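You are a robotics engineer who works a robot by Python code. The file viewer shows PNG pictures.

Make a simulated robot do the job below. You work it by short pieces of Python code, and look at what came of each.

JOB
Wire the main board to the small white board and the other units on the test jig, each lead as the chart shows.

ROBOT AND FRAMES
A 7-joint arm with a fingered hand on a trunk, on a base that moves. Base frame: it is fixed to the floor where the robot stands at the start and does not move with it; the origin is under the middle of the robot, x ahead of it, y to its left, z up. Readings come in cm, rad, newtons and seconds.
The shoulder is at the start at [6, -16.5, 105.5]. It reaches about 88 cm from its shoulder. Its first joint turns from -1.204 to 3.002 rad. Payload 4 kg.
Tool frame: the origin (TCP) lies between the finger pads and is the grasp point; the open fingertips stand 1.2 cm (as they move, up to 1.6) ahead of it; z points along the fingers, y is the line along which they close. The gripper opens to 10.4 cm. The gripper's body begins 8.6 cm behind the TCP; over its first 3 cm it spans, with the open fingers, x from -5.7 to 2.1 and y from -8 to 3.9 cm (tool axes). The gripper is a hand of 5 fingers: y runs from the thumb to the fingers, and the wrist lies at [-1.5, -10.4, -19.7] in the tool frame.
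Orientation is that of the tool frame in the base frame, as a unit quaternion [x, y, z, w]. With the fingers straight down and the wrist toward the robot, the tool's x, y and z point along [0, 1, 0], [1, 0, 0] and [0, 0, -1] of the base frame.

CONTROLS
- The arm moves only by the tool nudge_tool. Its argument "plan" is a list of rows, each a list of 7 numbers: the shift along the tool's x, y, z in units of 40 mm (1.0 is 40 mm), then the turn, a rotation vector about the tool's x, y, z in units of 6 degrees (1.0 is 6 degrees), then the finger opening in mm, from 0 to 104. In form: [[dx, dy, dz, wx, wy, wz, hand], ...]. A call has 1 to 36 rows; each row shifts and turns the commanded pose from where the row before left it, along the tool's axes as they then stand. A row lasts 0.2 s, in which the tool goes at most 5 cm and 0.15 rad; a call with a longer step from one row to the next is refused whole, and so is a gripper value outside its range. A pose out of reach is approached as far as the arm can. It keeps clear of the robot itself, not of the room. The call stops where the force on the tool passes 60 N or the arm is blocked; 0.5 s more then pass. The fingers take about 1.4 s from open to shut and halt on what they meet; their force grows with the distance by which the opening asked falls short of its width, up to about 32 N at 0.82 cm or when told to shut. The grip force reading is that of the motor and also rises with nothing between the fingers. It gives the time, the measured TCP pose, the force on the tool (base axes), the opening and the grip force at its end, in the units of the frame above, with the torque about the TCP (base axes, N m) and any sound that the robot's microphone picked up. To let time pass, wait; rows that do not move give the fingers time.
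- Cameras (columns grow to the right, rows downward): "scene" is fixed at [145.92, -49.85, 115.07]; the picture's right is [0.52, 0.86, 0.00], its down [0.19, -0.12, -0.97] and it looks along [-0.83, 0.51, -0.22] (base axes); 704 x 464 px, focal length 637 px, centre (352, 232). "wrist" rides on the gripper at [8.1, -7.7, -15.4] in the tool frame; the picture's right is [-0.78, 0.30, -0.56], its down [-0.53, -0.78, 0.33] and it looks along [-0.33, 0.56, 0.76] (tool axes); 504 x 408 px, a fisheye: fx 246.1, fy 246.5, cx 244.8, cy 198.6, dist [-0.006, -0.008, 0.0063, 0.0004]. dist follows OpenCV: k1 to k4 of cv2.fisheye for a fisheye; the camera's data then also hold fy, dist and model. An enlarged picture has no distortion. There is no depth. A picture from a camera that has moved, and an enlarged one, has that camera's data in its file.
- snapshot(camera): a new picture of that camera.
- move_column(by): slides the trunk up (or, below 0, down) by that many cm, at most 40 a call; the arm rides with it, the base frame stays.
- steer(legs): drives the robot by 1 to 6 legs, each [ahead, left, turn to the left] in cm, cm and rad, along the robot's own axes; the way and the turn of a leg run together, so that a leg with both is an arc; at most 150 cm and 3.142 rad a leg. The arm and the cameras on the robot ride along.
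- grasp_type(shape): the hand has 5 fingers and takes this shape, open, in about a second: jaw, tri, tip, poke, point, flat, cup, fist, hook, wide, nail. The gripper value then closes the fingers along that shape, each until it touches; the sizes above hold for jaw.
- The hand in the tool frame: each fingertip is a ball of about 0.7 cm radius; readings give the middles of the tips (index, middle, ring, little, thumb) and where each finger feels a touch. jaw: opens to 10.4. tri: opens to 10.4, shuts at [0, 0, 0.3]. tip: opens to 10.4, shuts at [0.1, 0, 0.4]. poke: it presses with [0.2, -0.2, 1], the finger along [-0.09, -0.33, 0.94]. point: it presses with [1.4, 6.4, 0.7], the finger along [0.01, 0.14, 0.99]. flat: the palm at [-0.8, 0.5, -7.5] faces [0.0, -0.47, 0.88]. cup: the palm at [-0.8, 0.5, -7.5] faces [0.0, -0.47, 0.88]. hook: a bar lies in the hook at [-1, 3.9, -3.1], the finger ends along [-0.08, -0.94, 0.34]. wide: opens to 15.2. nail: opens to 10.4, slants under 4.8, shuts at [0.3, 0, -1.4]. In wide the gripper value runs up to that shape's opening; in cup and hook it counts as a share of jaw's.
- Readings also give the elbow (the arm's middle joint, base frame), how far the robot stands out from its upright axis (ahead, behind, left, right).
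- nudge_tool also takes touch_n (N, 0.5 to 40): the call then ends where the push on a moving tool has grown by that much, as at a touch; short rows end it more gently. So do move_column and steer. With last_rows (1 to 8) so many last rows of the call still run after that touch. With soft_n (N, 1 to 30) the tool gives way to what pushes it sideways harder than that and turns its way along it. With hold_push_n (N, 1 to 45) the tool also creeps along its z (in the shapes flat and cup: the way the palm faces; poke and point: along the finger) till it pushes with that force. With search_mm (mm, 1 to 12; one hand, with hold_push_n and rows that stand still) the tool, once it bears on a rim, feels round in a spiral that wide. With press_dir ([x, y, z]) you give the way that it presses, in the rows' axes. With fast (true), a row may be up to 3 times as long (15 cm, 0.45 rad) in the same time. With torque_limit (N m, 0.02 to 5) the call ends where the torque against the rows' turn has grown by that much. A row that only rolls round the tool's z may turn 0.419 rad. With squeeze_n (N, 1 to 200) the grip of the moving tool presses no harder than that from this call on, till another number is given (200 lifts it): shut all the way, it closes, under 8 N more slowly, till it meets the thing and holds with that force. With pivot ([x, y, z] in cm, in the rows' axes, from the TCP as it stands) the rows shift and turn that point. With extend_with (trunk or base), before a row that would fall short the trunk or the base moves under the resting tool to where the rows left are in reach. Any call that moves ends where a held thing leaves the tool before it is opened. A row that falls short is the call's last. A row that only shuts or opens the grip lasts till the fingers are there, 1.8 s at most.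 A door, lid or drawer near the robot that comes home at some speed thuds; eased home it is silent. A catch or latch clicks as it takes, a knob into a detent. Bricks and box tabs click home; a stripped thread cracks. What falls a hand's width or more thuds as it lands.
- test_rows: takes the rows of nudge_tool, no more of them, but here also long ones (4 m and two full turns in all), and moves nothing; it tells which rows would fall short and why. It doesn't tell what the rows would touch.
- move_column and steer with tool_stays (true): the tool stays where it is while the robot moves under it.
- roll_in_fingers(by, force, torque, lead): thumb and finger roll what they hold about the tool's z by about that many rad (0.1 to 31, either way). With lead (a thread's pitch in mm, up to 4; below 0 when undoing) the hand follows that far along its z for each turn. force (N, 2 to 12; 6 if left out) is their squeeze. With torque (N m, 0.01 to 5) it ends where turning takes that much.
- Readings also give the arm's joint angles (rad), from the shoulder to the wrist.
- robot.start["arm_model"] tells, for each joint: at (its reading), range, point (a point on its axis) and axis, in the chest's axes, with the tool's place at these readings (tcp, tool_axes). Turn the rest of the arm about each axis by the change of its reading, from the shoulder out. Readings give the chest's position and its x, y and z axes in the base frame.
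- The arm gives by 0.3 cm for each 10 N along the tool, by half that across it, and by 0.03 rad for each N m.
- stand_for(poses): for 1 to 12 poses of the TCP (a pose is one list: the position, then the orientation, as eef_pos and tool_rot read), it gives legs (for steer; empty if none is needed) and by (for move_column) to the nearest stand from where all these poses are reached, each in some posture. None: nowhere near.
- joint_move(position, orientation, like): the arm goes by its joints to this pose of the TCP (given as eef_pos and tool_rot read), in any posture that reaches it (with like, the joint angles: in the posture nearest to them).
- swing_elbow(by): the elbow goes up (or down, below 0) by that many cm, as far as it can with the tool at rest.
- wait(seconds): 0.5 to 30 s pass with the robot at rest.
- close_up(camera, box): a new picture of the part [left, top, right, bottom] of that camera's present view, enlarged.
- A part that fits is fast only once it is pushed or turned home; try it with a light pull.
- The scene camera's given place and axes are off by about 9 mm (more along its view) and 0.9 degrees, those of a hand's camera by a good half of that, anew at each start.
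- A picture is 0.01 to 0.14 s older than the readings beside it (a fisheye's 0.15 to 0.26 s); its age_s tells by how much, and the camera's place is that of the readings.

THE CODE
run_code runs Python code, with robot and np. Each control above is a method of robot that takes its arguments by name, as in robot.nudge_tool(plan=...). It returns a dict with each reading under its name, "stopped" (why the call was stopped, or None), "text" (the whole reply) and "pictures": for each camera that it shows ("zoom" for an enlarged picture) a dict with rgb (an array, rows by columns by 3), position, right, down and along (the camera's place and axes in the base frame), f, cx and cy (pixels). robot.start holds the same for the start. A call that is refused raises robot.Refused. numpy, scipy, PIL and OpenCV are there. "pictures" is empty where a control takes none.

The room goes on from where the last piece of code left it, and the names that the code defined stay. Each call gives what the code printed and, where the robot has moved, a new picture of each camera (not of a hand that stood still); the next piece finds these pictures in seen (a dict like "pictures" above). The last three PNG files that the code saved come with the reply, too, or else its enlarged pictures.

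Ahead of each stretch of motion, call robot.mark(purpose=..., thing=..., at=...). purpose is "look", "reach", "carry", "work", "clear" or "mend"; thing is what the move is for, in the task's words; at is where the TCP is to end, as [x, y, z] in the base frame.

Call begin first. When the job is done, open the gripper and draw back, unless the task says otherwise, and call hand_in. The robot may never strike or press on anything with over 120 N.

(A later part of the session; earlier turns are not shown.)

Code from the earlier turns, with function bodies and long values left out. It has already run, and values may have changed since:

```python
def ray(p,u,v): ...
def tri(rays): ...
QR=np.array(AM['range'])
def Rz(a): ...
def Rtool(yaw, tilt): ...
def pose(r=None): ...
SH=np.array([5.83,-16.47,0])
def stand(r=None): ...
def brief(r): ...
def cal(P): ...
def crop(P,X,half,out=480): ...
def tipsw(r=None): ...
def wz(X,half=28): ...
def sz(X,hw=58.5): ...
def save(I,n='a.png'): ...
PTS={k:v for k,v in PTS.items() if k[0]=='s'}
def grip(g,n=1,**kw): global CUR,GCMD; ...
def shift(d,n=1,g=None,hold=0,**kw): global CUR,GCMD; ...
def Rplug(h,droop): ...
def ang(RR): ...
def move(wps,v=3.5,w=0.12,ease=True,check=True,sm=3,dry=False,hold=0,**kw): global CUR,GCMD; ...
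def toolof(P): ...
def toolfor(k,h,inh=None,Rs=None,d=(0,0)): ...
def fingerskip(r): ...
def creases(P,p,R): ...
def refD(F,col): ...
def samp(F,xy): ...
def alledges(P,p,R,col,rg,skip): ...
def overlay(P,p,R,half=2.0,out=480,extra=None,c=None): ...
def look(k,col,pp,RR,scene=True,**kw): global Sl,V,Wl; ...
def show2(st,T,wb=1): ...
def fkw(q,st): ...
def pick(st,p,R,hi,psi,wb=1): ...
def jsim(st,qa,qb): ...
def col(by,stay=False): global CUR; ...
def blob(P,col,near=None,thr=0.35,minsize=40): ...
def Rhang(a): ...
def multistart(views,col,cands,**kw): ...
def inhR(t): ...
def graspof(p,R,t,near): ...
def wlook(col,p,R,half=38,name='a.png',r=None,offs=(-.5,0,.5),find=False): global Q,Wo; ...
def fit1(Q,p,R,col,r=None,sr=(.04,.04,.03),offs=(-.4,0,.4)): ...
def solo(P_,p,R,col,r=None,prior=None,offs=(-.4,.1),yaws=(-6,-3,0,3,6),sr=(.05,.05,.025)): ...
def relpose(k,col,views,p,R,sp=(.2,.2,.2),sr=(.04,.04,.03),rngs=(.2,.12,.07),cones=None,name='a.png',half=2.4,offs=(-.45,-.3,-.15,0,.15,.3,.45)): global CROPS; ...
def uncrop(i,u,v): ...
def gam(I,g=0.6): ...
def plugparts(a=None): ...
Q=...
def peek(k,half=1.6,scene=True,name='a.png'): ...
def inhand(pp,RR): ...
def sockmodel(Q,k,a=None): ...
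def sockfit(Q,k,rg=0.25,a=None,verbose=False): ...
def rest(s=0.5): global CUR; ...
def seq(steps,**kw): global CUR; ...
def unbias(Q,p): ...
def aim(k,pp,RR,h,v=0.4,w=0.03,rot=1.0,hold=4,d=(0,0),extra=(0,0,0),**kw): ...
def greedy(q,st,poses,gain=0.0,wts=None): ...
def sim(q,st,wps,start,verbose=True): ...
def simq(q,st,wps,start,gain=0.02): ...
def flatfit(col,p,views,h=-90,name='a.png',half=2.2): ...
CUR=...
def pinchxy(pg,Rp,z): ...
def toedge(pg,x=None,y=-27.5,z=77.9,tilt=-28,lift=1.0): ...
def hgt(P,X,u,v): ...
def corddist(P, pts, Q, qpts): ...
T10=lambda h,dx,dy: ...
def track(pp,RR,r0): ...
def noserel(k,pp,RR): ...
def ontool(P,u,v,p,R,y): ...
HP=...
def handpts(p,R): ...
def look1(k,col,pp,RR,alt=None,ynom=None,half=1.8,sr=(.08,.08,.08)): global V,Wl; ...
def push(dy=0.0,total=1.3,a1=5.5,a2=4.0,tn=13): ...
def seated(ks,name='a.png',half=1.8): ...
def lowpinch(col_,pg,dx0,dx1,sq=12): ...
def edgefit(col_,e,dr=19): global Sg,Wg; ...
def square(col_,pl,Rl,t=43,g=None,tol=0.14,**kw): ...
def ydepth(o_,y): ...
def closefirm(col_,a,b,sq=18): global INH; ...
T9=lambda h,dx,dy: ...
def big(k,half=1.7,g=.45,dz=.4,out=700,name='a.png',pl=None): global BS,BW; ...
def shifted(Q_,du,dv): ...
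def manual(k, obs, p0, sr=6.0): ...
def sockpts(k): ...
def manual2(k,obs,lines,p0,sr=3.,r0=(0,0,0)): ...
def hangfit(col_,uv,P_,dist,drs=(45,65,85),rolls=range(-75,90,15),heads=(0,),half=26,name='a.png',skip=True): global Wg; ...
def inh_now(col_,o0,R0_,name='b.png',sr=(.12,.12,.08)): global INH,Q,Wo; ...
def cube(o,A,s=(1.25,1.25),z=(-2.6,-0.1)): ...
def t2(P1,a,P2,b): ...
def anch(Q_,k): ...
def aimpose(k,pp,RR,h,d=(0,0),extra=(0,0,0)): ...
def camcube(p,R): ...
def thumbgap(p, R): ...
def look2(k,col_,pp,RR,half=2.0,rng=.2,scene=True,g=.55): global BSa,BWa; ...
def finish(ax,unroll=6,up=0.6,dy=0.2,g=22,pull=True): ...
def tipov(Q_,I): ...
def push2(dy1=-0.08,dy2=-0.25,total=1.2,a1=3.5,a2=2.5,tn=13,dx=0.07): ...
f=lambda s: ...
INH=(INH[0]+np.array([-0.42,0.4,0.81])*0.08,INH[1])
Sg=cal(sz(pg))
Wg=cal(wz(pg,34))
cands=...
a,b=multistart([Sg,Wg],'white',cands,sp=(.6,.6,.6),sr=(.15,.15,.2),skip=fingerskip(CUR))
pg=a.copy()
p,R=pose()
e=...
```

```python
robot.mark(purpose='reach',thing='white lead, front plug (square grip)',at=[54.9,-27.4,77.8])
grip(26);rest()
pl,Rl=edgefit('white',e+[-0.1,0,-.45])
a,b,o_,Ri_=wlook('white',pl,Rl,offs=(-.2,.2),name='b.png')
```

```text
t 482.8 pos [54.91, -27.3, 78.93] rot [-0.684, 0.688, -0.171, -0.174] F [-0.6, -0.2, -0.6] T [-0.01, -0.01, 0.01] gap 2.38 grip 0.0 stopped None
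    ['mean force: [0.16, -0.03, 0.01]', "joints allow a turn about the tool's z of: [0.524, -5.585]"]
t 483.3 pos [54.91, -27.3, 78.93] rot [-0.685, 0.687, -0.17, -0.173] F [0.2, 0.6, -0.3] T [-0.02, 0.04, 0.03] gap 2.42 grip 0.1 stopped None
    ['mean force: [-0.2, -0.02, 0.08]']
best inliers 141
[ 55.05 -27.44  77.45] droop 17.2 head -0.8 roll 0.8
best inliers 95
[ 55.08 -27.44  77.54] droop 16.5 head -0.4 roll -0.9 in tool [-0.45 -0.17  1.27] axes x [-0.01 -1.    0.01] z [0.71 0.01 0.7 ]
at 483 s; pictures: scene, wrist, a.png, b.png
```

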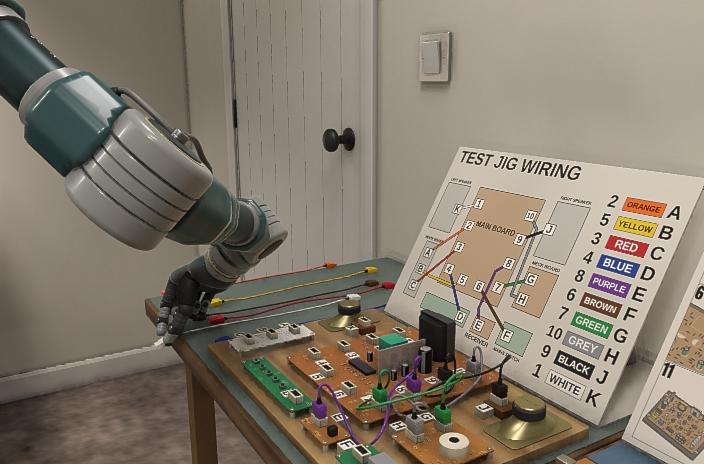

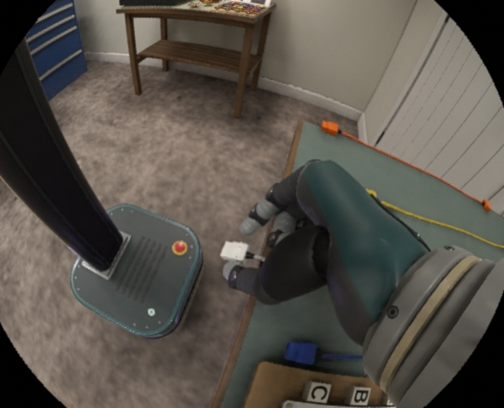

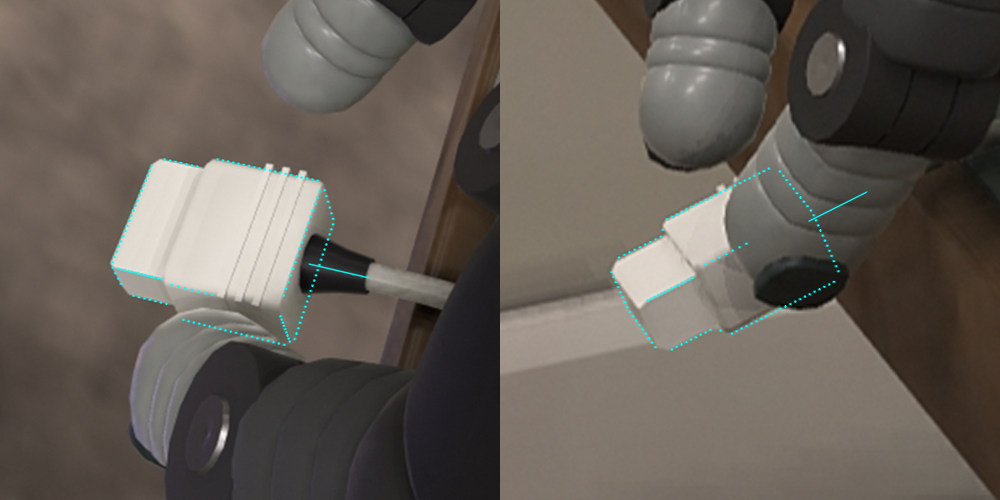

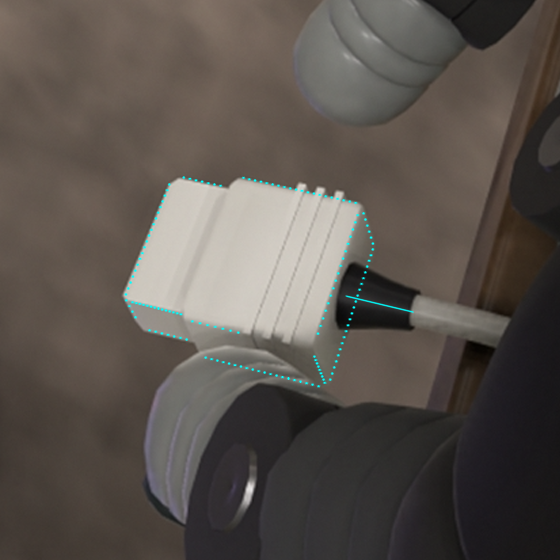

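```python
PIN=np.array([0.03,-0.06,0.47])
pl=(pl+a)/2
a,b,o_=square('white',pl,Rl,t=44.5,touch_n=3)
```

```text
t 484.7 pos [55.07, -27.11, 77.71] rot [-0.68, 0.691, -0.175, -0.17] F [-1.0, -0.3, -0.2] T [0.01, -0.02, -0.02] gap 2.42 grip 0.2 stopped None
    ['mean force: [0.12, 0.04, 0.01]', "joints allow a turn about the tool's z of: [0.524, -5.585]"]
best inliers 101
[ 55.02 -27.53  77.56] droop 16.6 head -0.5 roll 2.1 in tool [ 0.12 -0.05  0.3 ] axes x [ 0.01 -1.   -0.02] z [ 0.71 -0.01  0.71]
at 485 s; pictures: scene, wrist, b.png
```

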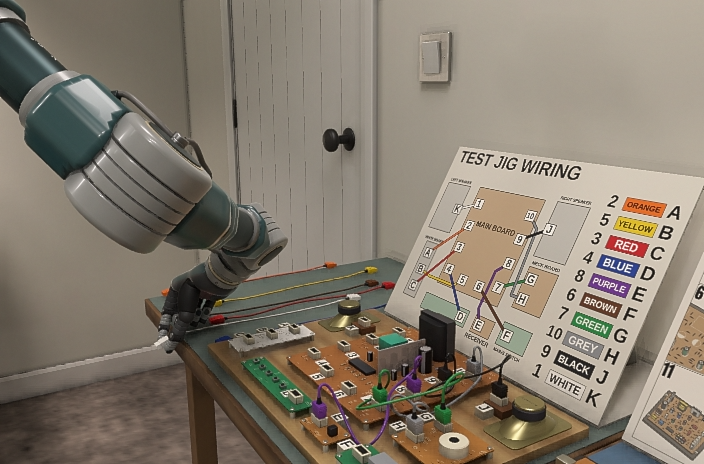

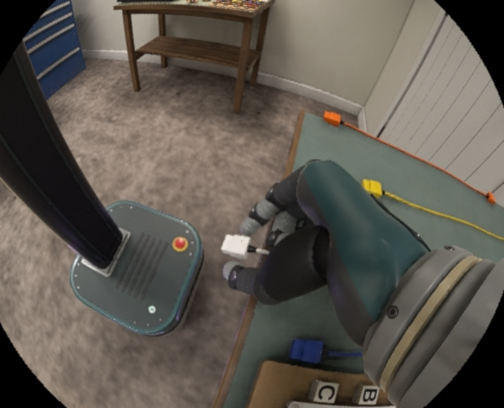

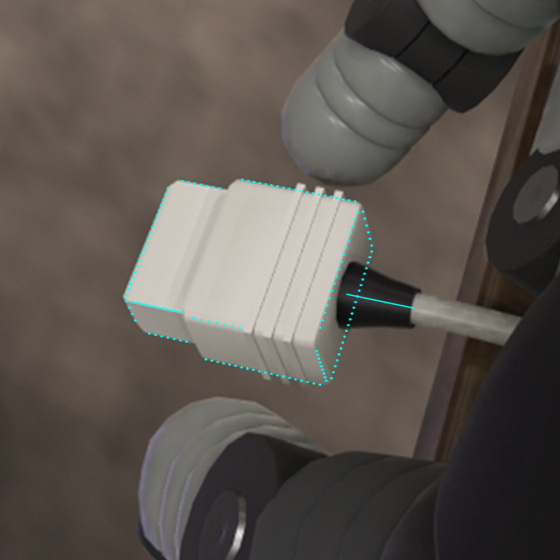

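```python
p,R=pose();shift(R@np.array([0.05,0,-0.09]),n=1)
a,b=closefirm('white',a,b,13);a,b=inh_now('white',INH[0],INH[1])
Sg=cal(sz(a));i_,t_=tipsw();save(np.hstack([gam(overlay(Sg,a,b,2.2,500,tipov),.9),gam(overlay(Q,a,b,2.2,500,tipov),.9)]))
```

```text
t 485.3 pos [55.12, -27.25, 77.92] rot [-0.68, 0.691, -0.175, -0.17] F [0.3, -0.7, 0.0] T [-0.01, -0.01, -0.02] gap 2.42 grip 0.0 stopped None
    ["joints allow a turn about the tool's z of: [0.524, -5.585]"]
t 486.6 pos [55.13, -27.24, 77.92] rot [-0.68, 0.691, -0.175, -0.17] F [-0.5, -0.5, -0.6] T [0.01, -0.02, -0.01] gap 0.99 grip 6.9 stopped None
    ['mean force: [0.19, -0.19, 0.08]', 'touch: [[0.08, 0.67, 0.4], -, -, -, [0.11, -0.91, 0.3]]', "joints allow a turn about the tool's z of: [0.524, -5.585]"]
t 487.5 pos [55.12, -27.24, 77.92] rot [-0.68, 0.691, -0.175, -0.17] F [0.5, 0.3, 0.1] T [0.0, -0.02, 0.0] gap 0.88 grip 12.7 stopped None
    ['mean force: [0.21, 0.03, -0.01]', 'touch: [[0.04, 0.69, 0.36], -, -, -, [0.07, -0.92, 0.23]]', "joints allow a turn about the tool's z of: [0.524, -5.585]"]
tips [0.1  1.07 0.4 ] [-0.01 -1.42  0.31]
best inliers 77
[ 55.21 -27.55  77.29] droop 15.5 head 3.9 roll 1.0 in tool [-0.06 -0.08  0.62] axes x [-0.07 -1.   -0.04] z [ 0.72 -0.08  0.69]
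best inliers 83
in hand [ 0.06 -0.21  0.33] axis [ 0.7  -0.07  0.71] x [-0.05 -1.   -0.05] tips [0.1  1.07 0.4 ] [-0.01 -1.42  0.31]
at 488 s; pictures: scene, wrist, b.png, a.png
```

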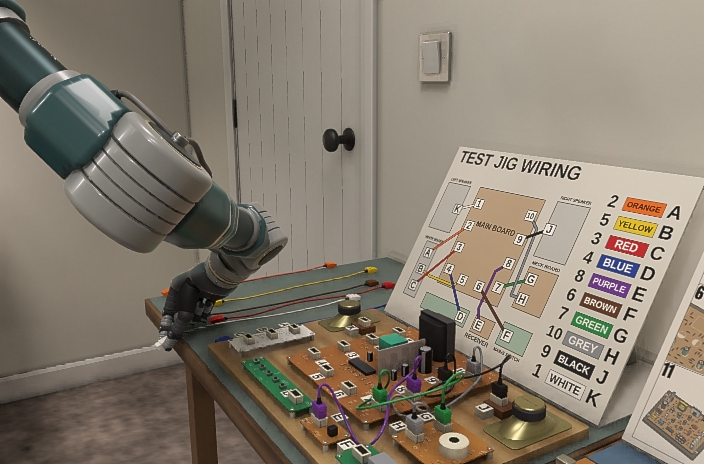

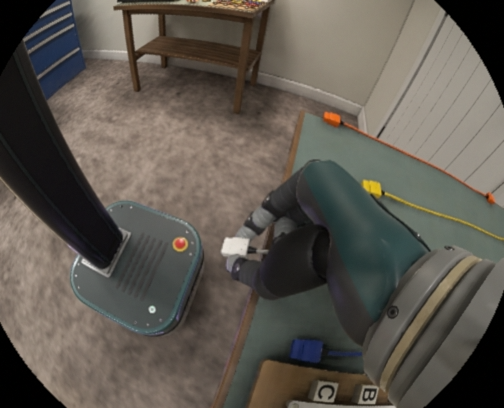

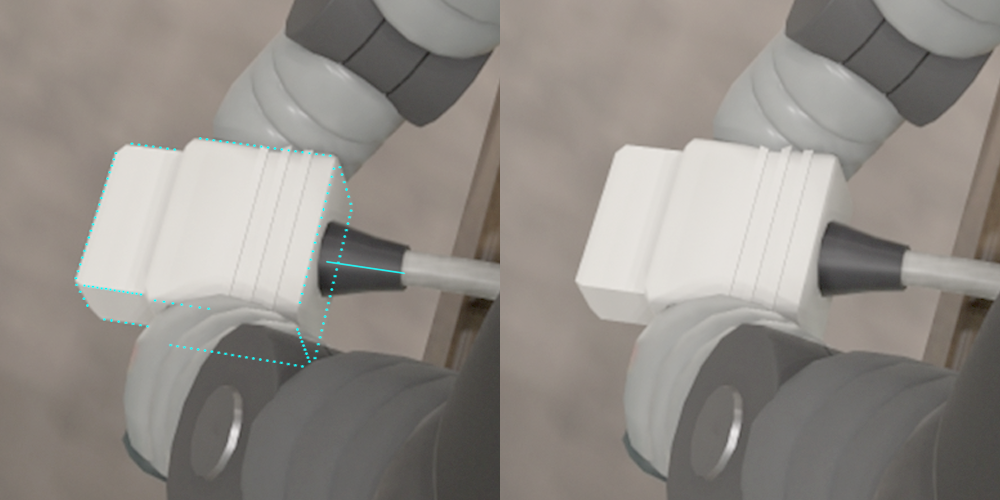

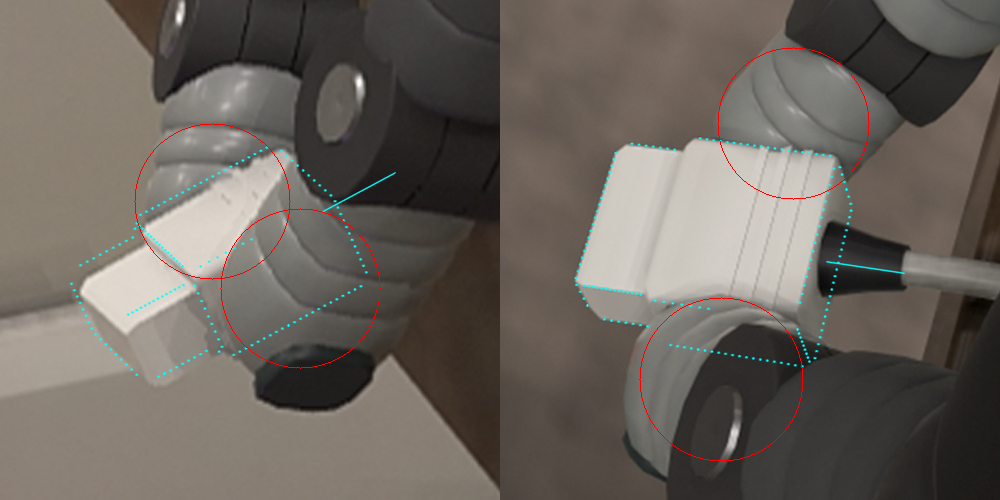

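```python
INH=(np.array([0.0,-0.15,0.45]),INH[1])
st=stand();print(st,SH,CUR['stands out'] if 'stands out' in CUR else '')
T={'now':pose(),'lift':(np.array([55,-1.5,113.]),Rtool(180,6)),'hi':(np.array([70,-31,111.]),Rtool(180,35)),'front':(np.array([70.5,-31,101.]),Rtool(180,45)),'K':toolfor('K',0),'1':toolfor('1',0,inh=(PIN,inhR(55))),'2nd':(np.array([71,-27.5,76.]),Rtool(180,25)),'C':toolfor('C',0,inh=(PIN,inhR(56))),'hang':(np.array([78,-28.5,68.]),Rtool(200,52)),'orange':(np.array([35.5,-27.3,77.7]),Rtool(180,-29)),'olift':(np.array([36,-1.5,113.]),Rtool(180,6)),'D':toolfor('D',0,inh=(PIN,inhR(56))),'F':toolfor('F',0,inh=(PIN,inhR(56)))}
for s in [st,(38,-59,90,127.6),(30,-59,90,127.6),(45,-68,90,124),(36,-64,90,122)]:show2(s,T)
```

```text
(50.31, -58.71, np.float64(90.26928818086454), 127.89) [  5.83 -16.47   0.  ] [48.1, 24.0, 24.0, 45.5]
stand [ 50.3 -58.7  90.3 127.9]
   now | 01234566777531..... | ...................
  lift | ..012456677531..... | ............0......
    hi | ................... | ...................
 front | ................... | ...................
     K | 456899999997420.... | ...................
     1 | 567899999999630.... | ...................
   2nd | 234555555555551.... | ...................
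     C | 134555555555540.... | ...................
  hang | 1234567777789999520 | ............0......
orange | 23454444455320..... | ...................
 olift | 0123444444555320... | ...................
     D | 1345666554444580... | ...................
     F | 12234567666667970.. | .....0.............
stand [ 38.  -59.   90.  127.6]
   now | ...023457897420.... | ...................
  lift | ...01345676420..... | ...........0110....
    hi | ...01110..........0 | ...0111111111110...
 front | ..0122210.........1 | .......011222222222
     K | 456789999999731.... | ...................
     1 | 5678999999998520... | ...................
   2nd | 012356665556785.... | ...................
     C | 334576655556773.... | ...................
  hang | 0112344566778888752 | ...................
orange | 12345656666420..... | ...................
 olift | .01234555666420.... | ...................
     D | 1234567766555795... | .....0.............
     F out
stand [ 30.  -59.   90.  127.6]
   now | ....01345678630.... | ...................
  lift | ...0123456631...... | ...........0110....
    hi | ...01320..........0 | ...01223333222110..
 front | ...124310.........1 | ......0112233444332
     K | 4556789999998520... | ...................
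     1 | 55555555555555420.. | ...................
   2nd | 0012456665556991... | .............0.....
     C | 234577665555588.... | .............0.....
  hang out
orange | .0134567777531..... | ...................
 olift | ..012456777531..... | ............0......
     D | 112344566777777741. | ...................
     F out
stand [ 45 -68  90 124]
   now | ..0123567886310.... | ...................
  lift | .01123455675320.... | ...................
    hi | ..011111..........0 | ......1111111110...
 front | .01111111.......000 | ....00111111111110.
     K | 667899999997520.... | ...................
     1 | 678999999998631.... | ...................
   2nd | 23456777777772..... | ...................
     C | 34666666666651..... | ...................
  hang | 12345678899999842.. | ...................
orange | 223456666664310.... | ...................
 olift | 1223444555554310... | ...................
     D | 234678888889970.... | ...................
     F | 23345567777777630.. | ...................
stand [ 36 -64  90 122]
   now | ....1234578641..... | ...................
  lift | ...01234556420..... | ...........000.....
    hi | ...12330..........0 | ....13333333210....
 front | ..022221.........01 | ....011222222222110
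     K | 456789999998520.... | ...................
     1 | 567788888888641.... | ...................
   2nd | .1234577666783..... | ...................
     C | 34577776666771..... | ...................
  hang | 001234456778888741. | ...................
orange | .0134555666431..... | ...................
 olift | .01223456786421.... | ...................
     D | 123456787666792.... | ...................
     F out
at 488 s; pictures: none, as the robot has not moved
```

```python
T2={k:T[k] for k in ('lift','hi','front','K')};T2['hi78']=(np.array([78,-31,111.]),Rtool(180,35));T2['front78']=(np.array([78.8,-31,101.]),Rtool(180,45));T2['mid']=(np.array([72,-15,92.]),Rtool(180,45))
for s in [(50.3,-58.7,90.3,141),(34,-59,90,128),(34,-62,90,128),(34,-59,90,134)]:show2(s,T2)
for s in [(34,-60,90,128),(34,-60,90,118)]:show2(s,{k:T[k] for k in ('hang','D','orange','olift','1','C')}|{'hang85':(np.array([84,-28.5,66.]),Rtool(215,56)),'5':toolfor('5',0),'6':toolfor('6',0)})
```

```text
stand [ 50.3 -58.7  90.3 141. ]
  lift | 01234567887531..... | ...................
    hi | ................... | ...................
 front | .01111111100....... | ...............1...
     K | 5567889999996420... | ...................
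  hi78 | ..0111110........11 | .......011111111111
front78 | .013333210......10. | .............023331
   mid | 345677777777730.... | ...................
stand [ 34 -59  90 128]
  lift | ...0123567641...... | ...........0110....
    hi | ...02220..........0 | ...01122222221100..
 front | ...133310.........1 | .......012233333332
     K | 456789999999742.... | ...................
  hi78 | ....1220..........0 | ....123333333221100
front78 | ...023320.........1 | .....00122334444433
   mid | 023467776542....... | ............7643221
stand [ 34 -62  90 128]
  lift | ...01234567420..... | ............000....
    hi | ...02331..........0 | ...01233333332110..
 front | ..0233320........02 | ......0123333333332
     K | 5567899999997420... | ...................
  hi78 | ...01231..........0 | ...0123444443322100
front78 | ...124420........02 | ....001223444554433
   mid | 1235678887780...... | .............222110
stand [ 34 -59  90 134]
  lift | ..012345677420..... | ............010....
    hi | ...02221..........1 | .....01222222222110
 front | ..0134321........03 | .......001234444444
     K | 5677888888888641... | ...................
  hi78 | ....1231..........1 | ....112233333333221
front78 | ...123421........02 | ......0112344556554
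   mid | 12456787777893..... | ...................
stand [ 34 -60  90 128]
  hang | 1222334444444444443 | ...................
     D | 12234567777789972.. | .....0.............
orange | 01234666776421..... | ...................
 olift | .00234566775320.... | ...................
     1 | 5667777777777631... | ...................
     C | 245677666556785.... | ...................
hang85 out
     5 | 1234567789999951... | ...................
     6 | 22334556666666641.. | ...................
stand [ 34 -60  90 118]
  hang | ..0123345677788840. | .....0.......0.....
     D | .12345665421...1... | ....0110.....397421
orange | ..123444456420..... | ...................
 olift | ..0123456776420.... | ...................
     1 | 45567899999962..... | ...................
     C | 124555554310..0.... | ............1554321
hang85 out
     5 | 0123456787779...... | .............121100
     6 | 01233456778883..... | ...................
at 488 s; pictures: none, as the robot has not moved
```

```python
tp,tR=toolfor('K',0.25)
robot.mark(purpose='carry',thing='white lead, first plug to socket K',at=[float(x) for x in tp])
x=55.0
move([([x,-26.5,81],Rtool(180,-28),0),([x,-25,85],Rtool(180,-25),0)],v=2.5,sm=2)
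CUR=robot.steer(legs=[[-2.3,16.3,0.0]],tool_stays=True);brief(CUR);print(stand(),CUR['joint angles'])
wps=[([x,-23,90],Rtool(180,-20),0),([x,-15,100],Rtool(180,-12),0),([x,-6,106],Rtool(180,-5),0),([x,-1.5,109],Rtool(180,0),0),([x+.3,-1.8,112],Rtool(180,6),0),([62,-14,113],Rtool(180,20),0),([69,-27,111],Rtool(180,33),0),([70.7,-31,107],Rtool(180,40),0),([70.7,-31,101],Rtool(180,45),0)]
q,m,dq,Q_=simq(CUR['joint angles'],stand(),wps,pose());print(q.round(2),m,dq,np.minimum(Q_-QR[:,0],QR[:,1]-Q_).min(0).round(2));print(Q_[::3].round(2))
move(wps,v=3.7,sm=5,dry=True)
```

```text
t 488.7 pos [54.87, -24.82, 85.02] rot [0.69, -0.69, 0.156, 0.153] F [0.0, 0.0, -0.1] T [0.01, 0.01, 0.05] gap 0.88 grip 12.9 stopped None
    ['touch: [[0.01, 0.73, 0.4], -, -, -, [0.04, -0.89, 0.28]]', "joints allow a turn about the tool's z of: [0.349, -5.585]"]
t 492.4 pos [54.94, -24.89, 84.84] rot [-0.689, 0.69, -0.156, -0.154] F [-0.2, 0.4, -0.5] T [-0.01, 0.02, -0.03] gap 0.86 grip 13.4 stopped None
    ['touch: [[0.36, 0.66, 0.43], -, -, -, [0.07, -0.9, 0.26]]']
(34.09, -61.14, np.float64(90.21772291418078), 127.81) [0.71, 1.025, -1.155, 1.56, -1.21, 1.323, 2.002]
[ 1.35  2.16 -1.88  2.16 -0.56  0.68  0.5 ] 0.3136604402076215 0.19826148212579242 [1.62 0.38 0.69 0.31 1.61 0.45 0.91]
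[[ 0.72  1.04 -1.15  1.58 -1.2   1.32  2.01]
 [ 0.86  1.08 -1.09  1.66 -1.19  1.37  2.07]
 [ 1.05  1.   -1.05  1.54 -1.19  1.48  2.09]
 [ 1.24  0.85 -1.06  1.28 -1.24  1.55  2.  ]
 [ 1.28  0.98 -1.01  1.46 -1.24  1.45  1.98]
 [ 1.12  1.4  -0.95  1.86 -1.11  1.22  1.86]
 [ 1.05  1.87 -1.1   2.11 -0.82  0.93  1.42]
 [ 1.22  2.16 -1.54  2.2  -0.62  0.8   0.85]
 [ 1.35  2.16 -1.88  2.16 -0.56  0.68  0.5 ]]
ok 26
at 493 s; pictures: scene, wrist
```

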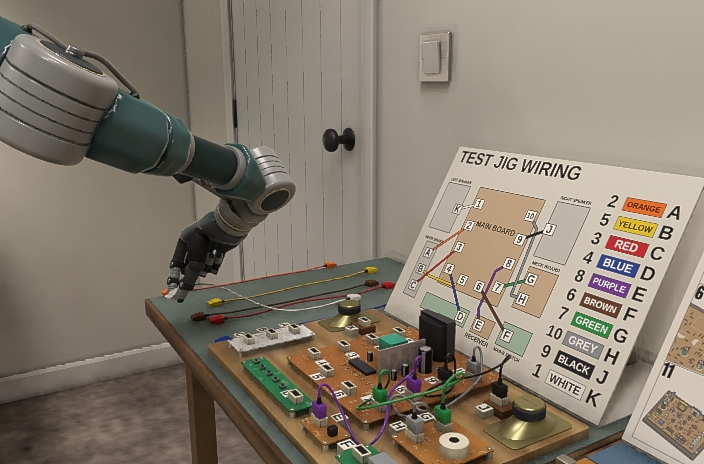

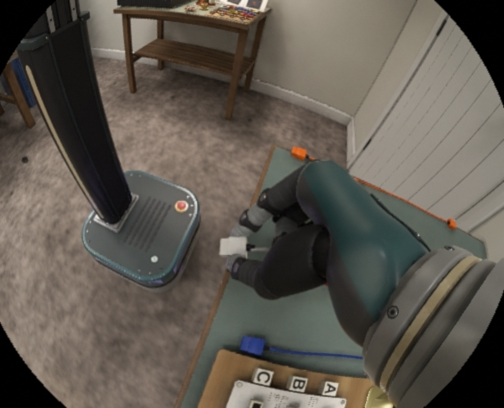

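```python
move(wps,v=3.7,sm=5);print(CUR['joint angles'],CUR['fingertips'][0],CUR['fingertips'][4])
a,b=inh_now('white',np.array([0.05,-0.15,0.4]),INH[1])
c=PTS['sK'];Z1=crop(cal(wz(c+[2,0,0],44)),c+[2,0,0],8,600);Z2=crop(cal(sz(c+[2,0,0],70)),c+[2,0,0],8,600);save(np.hstack([Z1['rgb'],Z2['rgb']]),'a.png')
```

```text
t 499.0 pos [70.55, -30.98, 101.02] rot [-0.653, 0.654, 0.272, 0.268] F [0.3, 0.5, -0.5] T [0.0, -0.02, 0.02] gap 0.83 grip 12.7 stopped None
    ['touch: [[0.48, 0.58, 0.44], -, -, -, [0.24, -0.98, 0.26]]', "joints allow a turn about the tool's z of: [1.396, -1.745]"]
[1.276, 2.152, -1.831, 2.168, -0.503, 0.661, 0.461] [0.52, 1.02, 0.48] [0.09, -1.49, 0.26]
best inliers 72
in hand [ 0.26 -0.26  0.48] axis [ 0.79 -0.2   0.57] x [-0.2  -0.98 -0.06] tips [0.52 1.02 0.48] [ 0.09 -1.49  0.26]
at 499 s; pictures: scene, wrist, b.png, a.png
```

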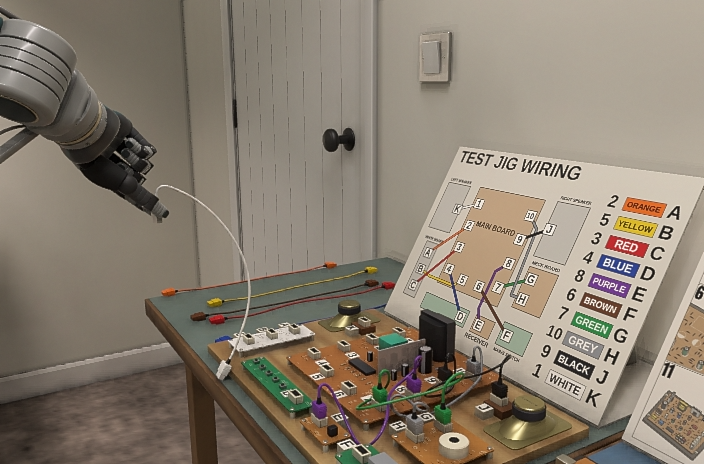

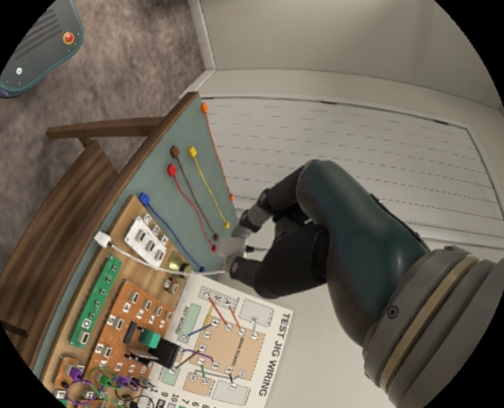

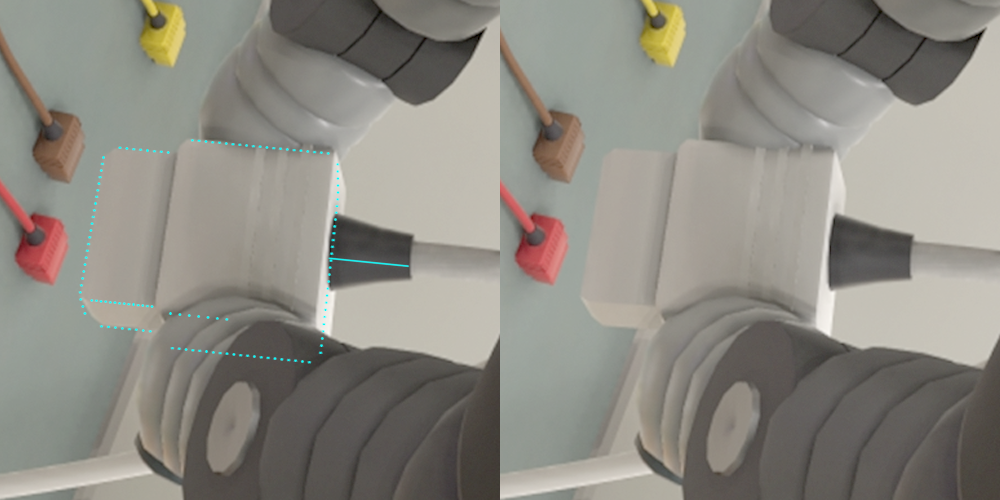

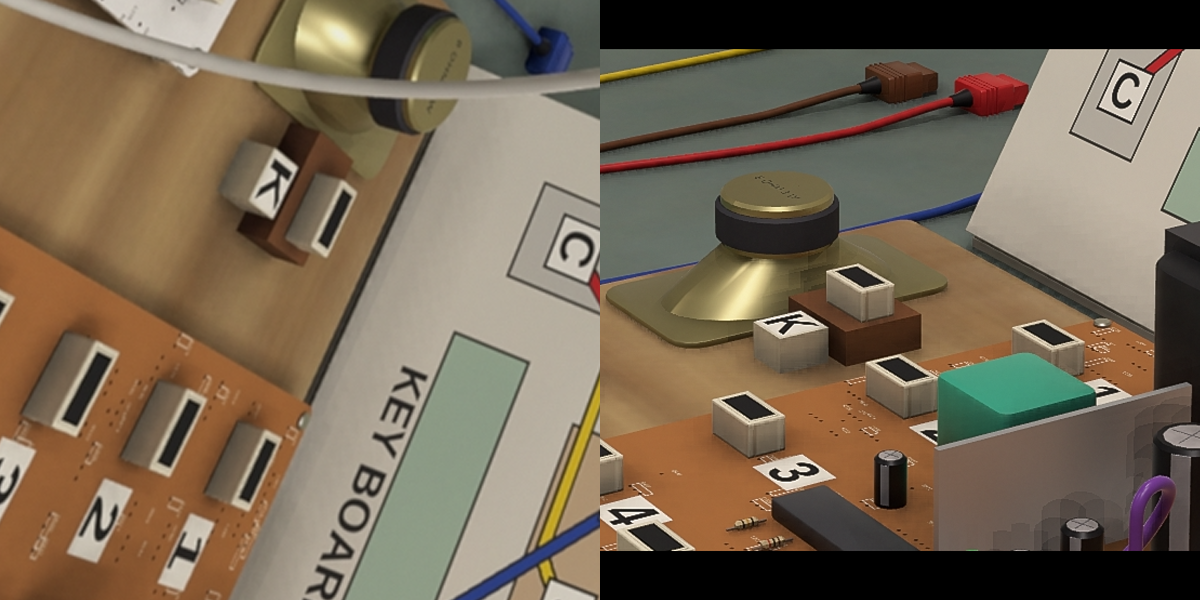

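```python
grip(0,n=2,squeeze_n=5);print(CUR['fingertips'][0],CUR['fingertips'][4])
S=cal(robot.snapshot(camera='scene')['pictures']['scene']);W=cal(robot.snapshot(camera='wrist')['pictures']['wrist'])
X,err=tri([ray(S,223,371),ray(W,102,239)]);print(X,err)
print(corddist(S,[(200,203),(225,228),(243,260),(248,295),(243,325),(232,355)],W,[(225,272),(200,274),(170,272),(145,263),(125,253),(108,244)]).round(1))
save(np.hstack([gam(crop(cal(f(X)),X,4,600)['rgb'],.9) for f in (wz,sz)]))
```

```text
t 499.9 pos [70.55, -30.99, 101.03] rot [-0.653, 0.654, 0.272, 0.268] F [0.3, -0.6, -0.5] T [0.0, -0.01, -0.03] gap 1.05 grip 5.6 stopped None
    ['mean force: [-0.14, 0.03, 0.01]', 'touch: [[0.09, 0.68, 0.39], -, -, -, [0.24, -0.88, 0.4]]', "joints allow a turn about the tool's z of: [1.396, -1.745]"]
[0.01, 1.07, 0.38] [0.31, -1.45, 0.31]
[ 71.74 -24.29  78.77] [np.float64(0.04257521025194777), np.float64(0.04257521025195791)]
[[ 71.2 -25.8 101.   25.2]
 [ 70.3 -22.5  97.3   0.6]
 [ 70.9 -20.5  93.    0.1]
 [ 71.7 -20.4  88.5   0.1]
 [ 71.9 -21.3  84.6   0.1]
 [ 71.9 -23.   80.8   0.1]]
at 500 s; pictures: scene, wrist, a.png
```

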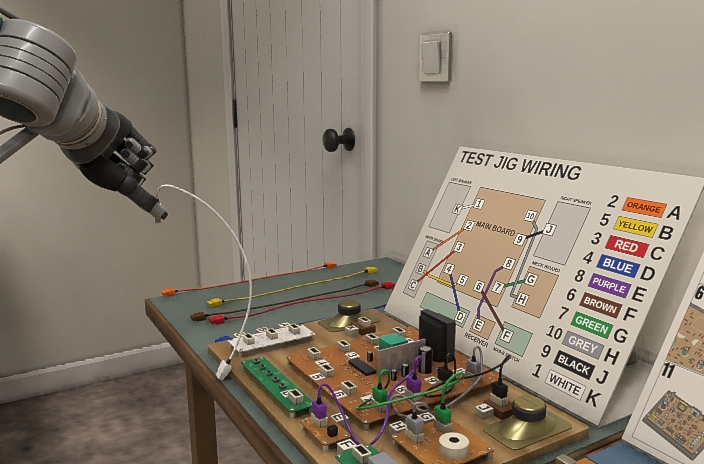

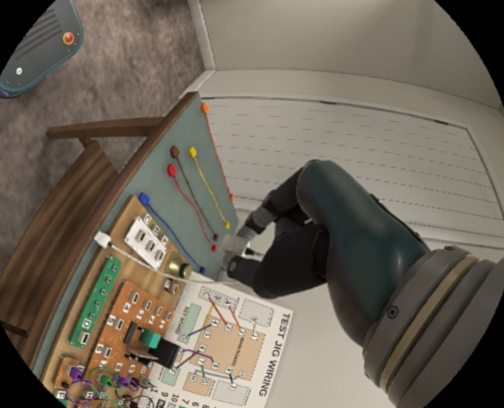

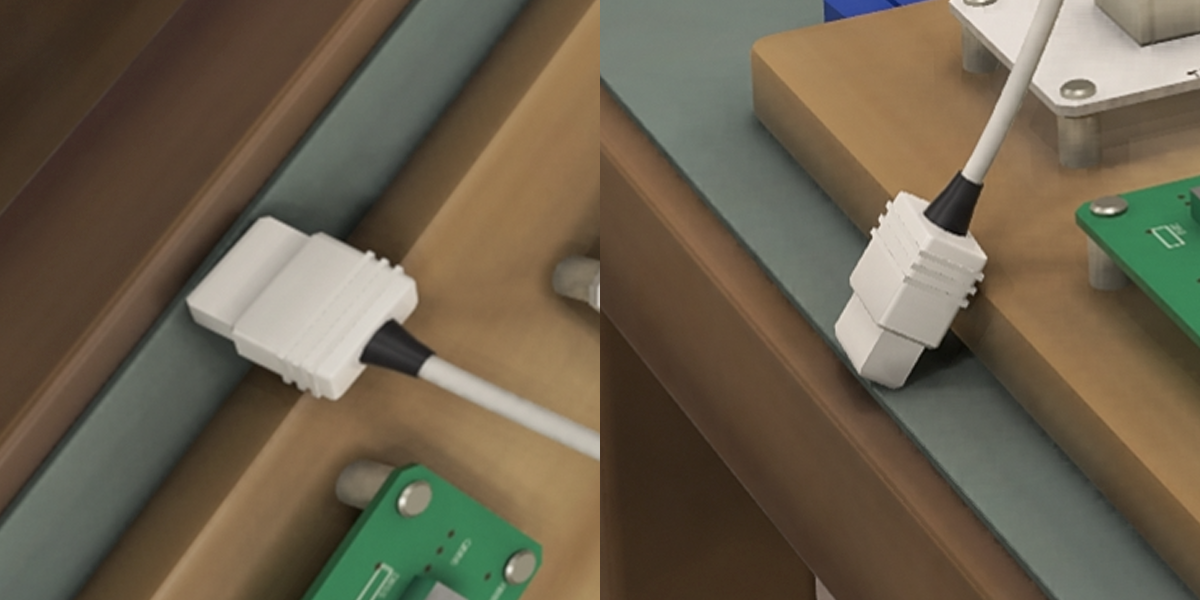

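```python
p,R=pose();Wo=wz(p+R@np.array([0.1,-.2,.4]),34);Q=cal(Wo);tp_,tR_=toolof(Wo);t=np.array(CUR['fingertips']);y=(t[0][1]+t[4][1])/2+0.03
pr=lambda p_,R_:[((tR_.T@(p_-tp_))[1]-y)/0.05]
cands=[(tp_+tR_@np.array([dx,y,.4]),tR_@Rz(np.radians(z))@inhR(t_)) for dx in(0,.25) for z in(0,10,20) for t_ in (45,58)]
a,b=multistart([Q],'white',cands,sp=(.6,.6,.6),sr=(.15,.15,.15),rngs=(.3,.15,.1,.07),skip=fingerskip(CUR),prior=pr)
print(tR_.T@(a-tp_),(tR_.T@b).round(2));Sg=cal(sz(a));i_,t_=tipsw()
save(np.hstack([gam(overlay(Q,a,b,2.2,500),.8),gam(crop(Q,a,2.2,500)['rgb'],.8),gam(overlay(Sg,a,b,2.2,500,tipov),.8)]))
```

```text
best inliers 80
[ 0.24 -0.21  0.35] [[ 0.16  0.64  0.75]
 [-0.99  0.13  0.11]
 [-0.03 -0.75  0.66]]
at 500 s; pictures: a.png
```

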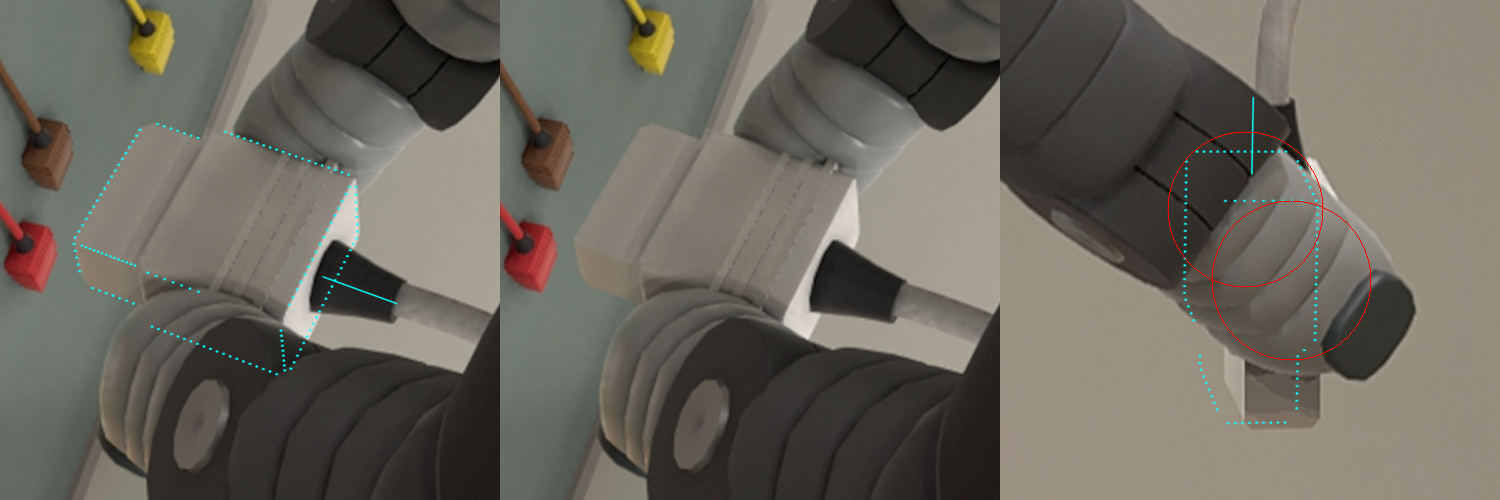

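```python
INH=(tR_.T@(a-tp_),tR_.T@b)
X,err=tri([ray(Z1,440,68),ray(Z2,177,189)]);print('magnet top',X,err)
Z3=cal(wz(np.array([81.5,-2.5,82]),30));save(np.hstack([crop(Z3,np.array([81.5,-2.5,82]),4,500)['rgb'],crop(cal(sz(np.array([81.5,-2.5,82]))),np.array([81.5,-2.5,82]),4,500)['rgb']]));Z3=crop(Z3,np.array([81.5,-2.5,82]),4,500);Z4=crop(cal(sz(np.array([81.5,-2.5,82]))),np.array([81.5,-2.5,82]),4,500)
tp,tR=toolfor('K',-0.69);print(tp,tR.round(2));HP['idxdip']=(0.75,2.55,-0.95);handpts(tp,tR)
o,d=ray(crop(Q,a,2.2,500),310,5);print(tR_.T@(o-tp_),tR_.T@d)
```

```text
magnet top [65.84 -1.76 81.97] [np.float64(0.09000665292046023), np.float64(0.09000665292045568)]
[70.43 -2.12 82.14] [[ 0.16 -0.99 -0.03]
 [-0.64 -0.13  0.75]
 [-0.75 -0.11 -0.66]]
  ringlow   [69.  -2.2 86.3]
  ringlow2  [67.2 -2.3 86.4]
  litlow    [68.7 -1.7 87.9]
  litlow2   [67.  -1.8 88.2]
  litback   [67.2 -2.3 89.4]
  litmcp    [66.8 -4.9 91.3]
  midlow    [67.5 -3.8 84.9]
  idxpip    [66.7 -5.1 83.5]
  thumbbase [75.9 -8.2 85.6]
  cam       [ 79.8 -17.9  87. ]
  wrist     [ 81.  -14.6  97.3]
  thumbip   [73.2 -3.6 82.9]
  thumbmcp  [75.  -5.6 84.4]
  idxdip    [68.1 -3.6 81.9]
[  8.37  -7.88 -16.06] [-0.38  0.49  0.79]
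at 500 s; pictures: a.png
```

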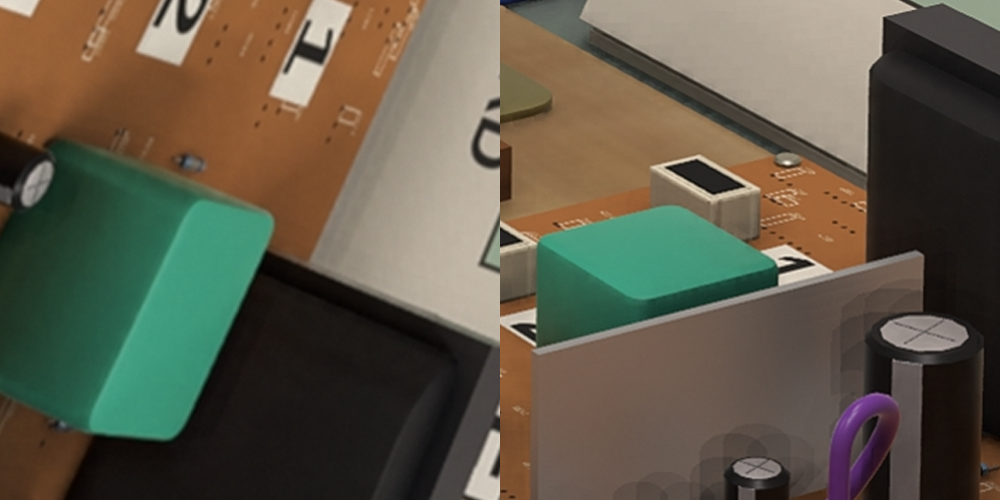

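```python
for u,v in (((198,201),(36,240)),((276,212),(172,203)),((177,441),(280,261)),((90,434),(142,301))):print(tri([ray(Z3,*u),ray(Z4,*v)])[0])
tp,tR=toolfor('K',0.25)
wps=[([71,-27,96.5],Rtool(180,46),0),([71.8,-17,90.5],tR,0),([72.4,-6,86.3],tR,0),(tp+[2.3,-0.15,0.55],tR,0)]
q,m,dq,Q_=simq(CUR['joint angles'],stand(),wps,pose());print(q.round(2),m,dq)
move(wps,v=2.2,sm=4,hold=2);print(CUR['joint angles'],CUR['fingertips'][0],CUR['fingertips'][4])
big('K',half=4,g=.9,dz=1)
```

```text
[80.96 -6.23 82.82]
[80.86 -3.6  82.77]
[83.86 -3.64 82.88]
[83.88 -6.22 82.86]
[ 1.14  1.06 -1.91  1.02  0.02  0.74 -0.02] 0.37011540420878575 0.15616463157950444
t 504.9 pos [72.98, -2.08, 83.63] rot [0.699, -0.581, -0.278, -0.31] F [-0.2, 0.4, -0.3] T [0.03, 0.01, -0.02] gap 0.95 grip 4.8 stopped None
    ['mean force: [0.05, -0.02, -0.17]', 'touch: [[0.06, 0.62, 0.42], -, -, -, [0.08, -1.08, 0.33]]', "joints allow a turn about the tool's z of: [3.142, -2.793]"]
[1.199, 1.056, -2.018, 1.023, 0.106, 0.737, -0.079] [0.08, 1.1, 0.47] [-0.02, -1.51, 0.27]
at 505 s; pictures: scene, wrist, a.png
```

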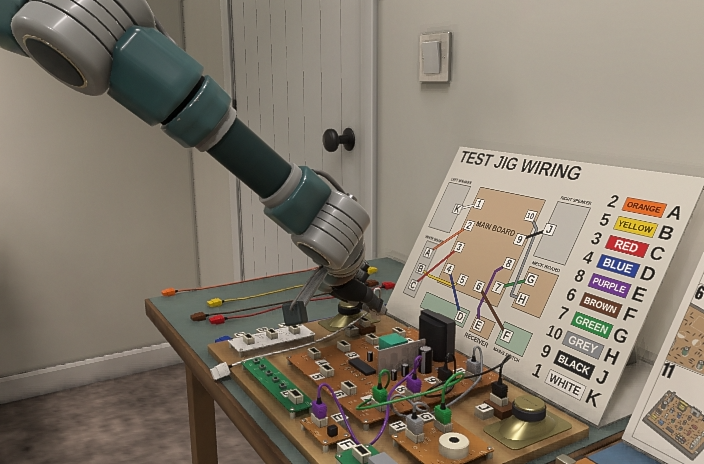

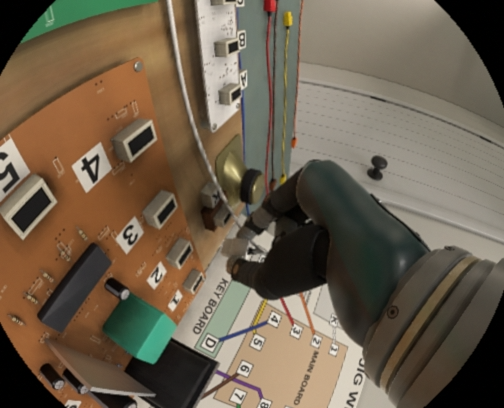

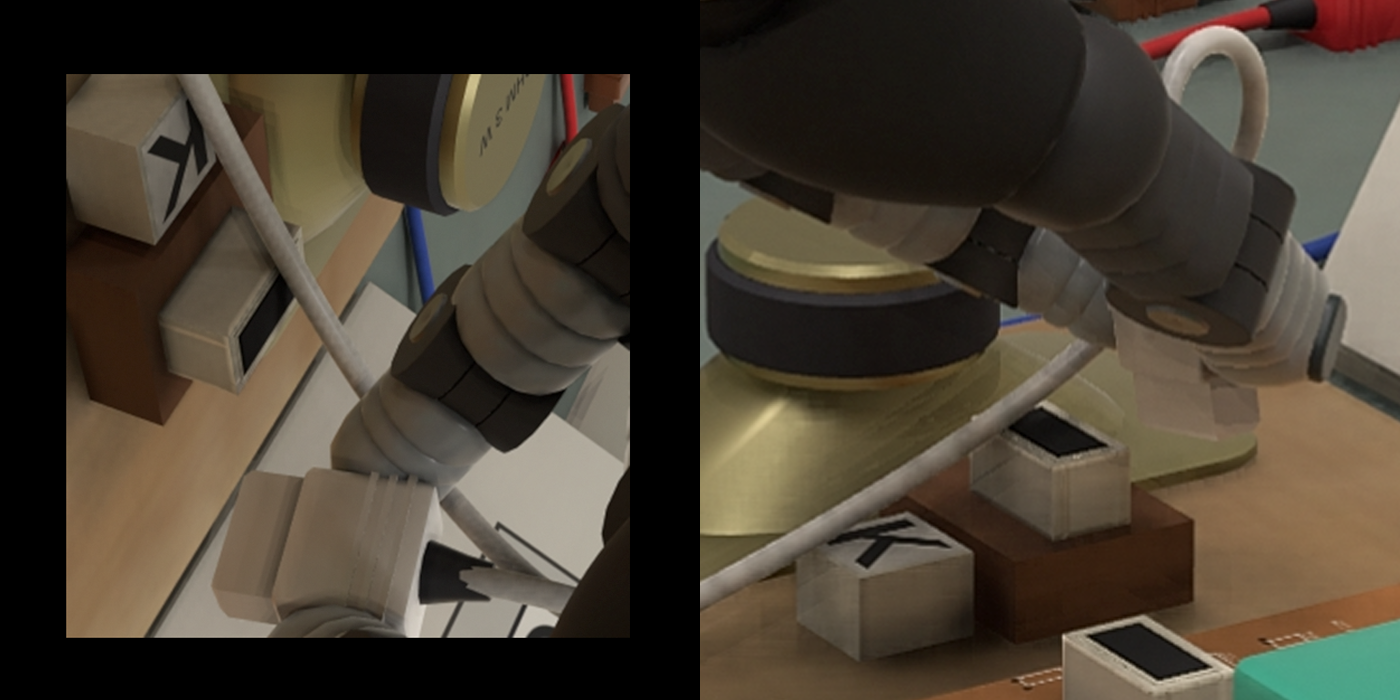

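```python
def inh2(col_,o0,zs=(-10,0,10),ts=(44,54),name='b.png',g=.8):
    global INH,Wo,Q
    p,R=pose();Wo=wz(p+R@o0,34);Q=cal(Wo);tp_,tR_=toolof(Wo);t=np.array(CUR['fingertips']);y=(t[0][1]+t[4][1])/2+0.03
    pr=lambda p_,R_:[((tR_.T@(p_-tp_))[1]-y)/0.05]
    cands=[(tp_+tR_@np.array([o0[0]+dx,y,o0[2]]),tR_@Rz(np.radians(z))@inhR(t_)) for dx in(-.13,.13) for z in zs for t_ in ts]
    a,b=multistart([Q],col_,cands,sp=(.6,.6,.6),sr=(.15,.15,.15),rngs=(.3,.15,.1,.07),skip=fingerskip(CUR),prior=pr)
    INH=(tR_.T@(a-tp_),tR_.T@b);print('in hand',INH[0],'axis',INH[1][:,2],'x',INH[1][:,0],'tips',t[0],t[4])
    save(np.hstack([gam(overlay(Q,a,b,2.2,500),g),gam(crop(Q,a,2.2,500)['rgb'],g)]),name);return a,b
a,b=inh2('white',INH[0],g=.6)
p,R=pose();pp=p+R@INH[0];RR=R@INH[1];print(noserel('K',pp,RR))
pp,RR=look2('K','white',pp,RR,half=3.6,rng=.25)
```

```text
best inliers 59
in hand [ 0.02 -0.2   0.54] axis [ 0.82 -0.08  0.57] x [-0.1  -0.99  0.01] tips [0.08 1.1  0.47] [-0.02 -1.51  0.27]
[2.77 0.2  0.87]
  anchor [-0.03 -0.16] [ 7 10  0  8 10 10  0]
  anchor [-0.01 -0.01] [ 8 10  0  8 10 10  5]
best inliers 44
   -0.25 [2.84 0.12 0.9 ] [ -5.3 -11.5   9.5] [39, 21]
   -0.12 [2.83 0.13 0.9 ] [ -5.4 -11.5   9.7] [40, 19]
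   0 [2.82 0.14 0.9 ] [ -5.4 -11.5   9.8] [40, 20]
   0.12 [2.81 0.15 0.89] [ -5.5 -11.5  10.1] [39, 23]
   0.25 [2.73 0.29 0.84] [ -5.2 -11.2  10.8] [40, 12]
nose [2.81 0.15 0.89]
at 505 s; pictures: b.png, a.png
```

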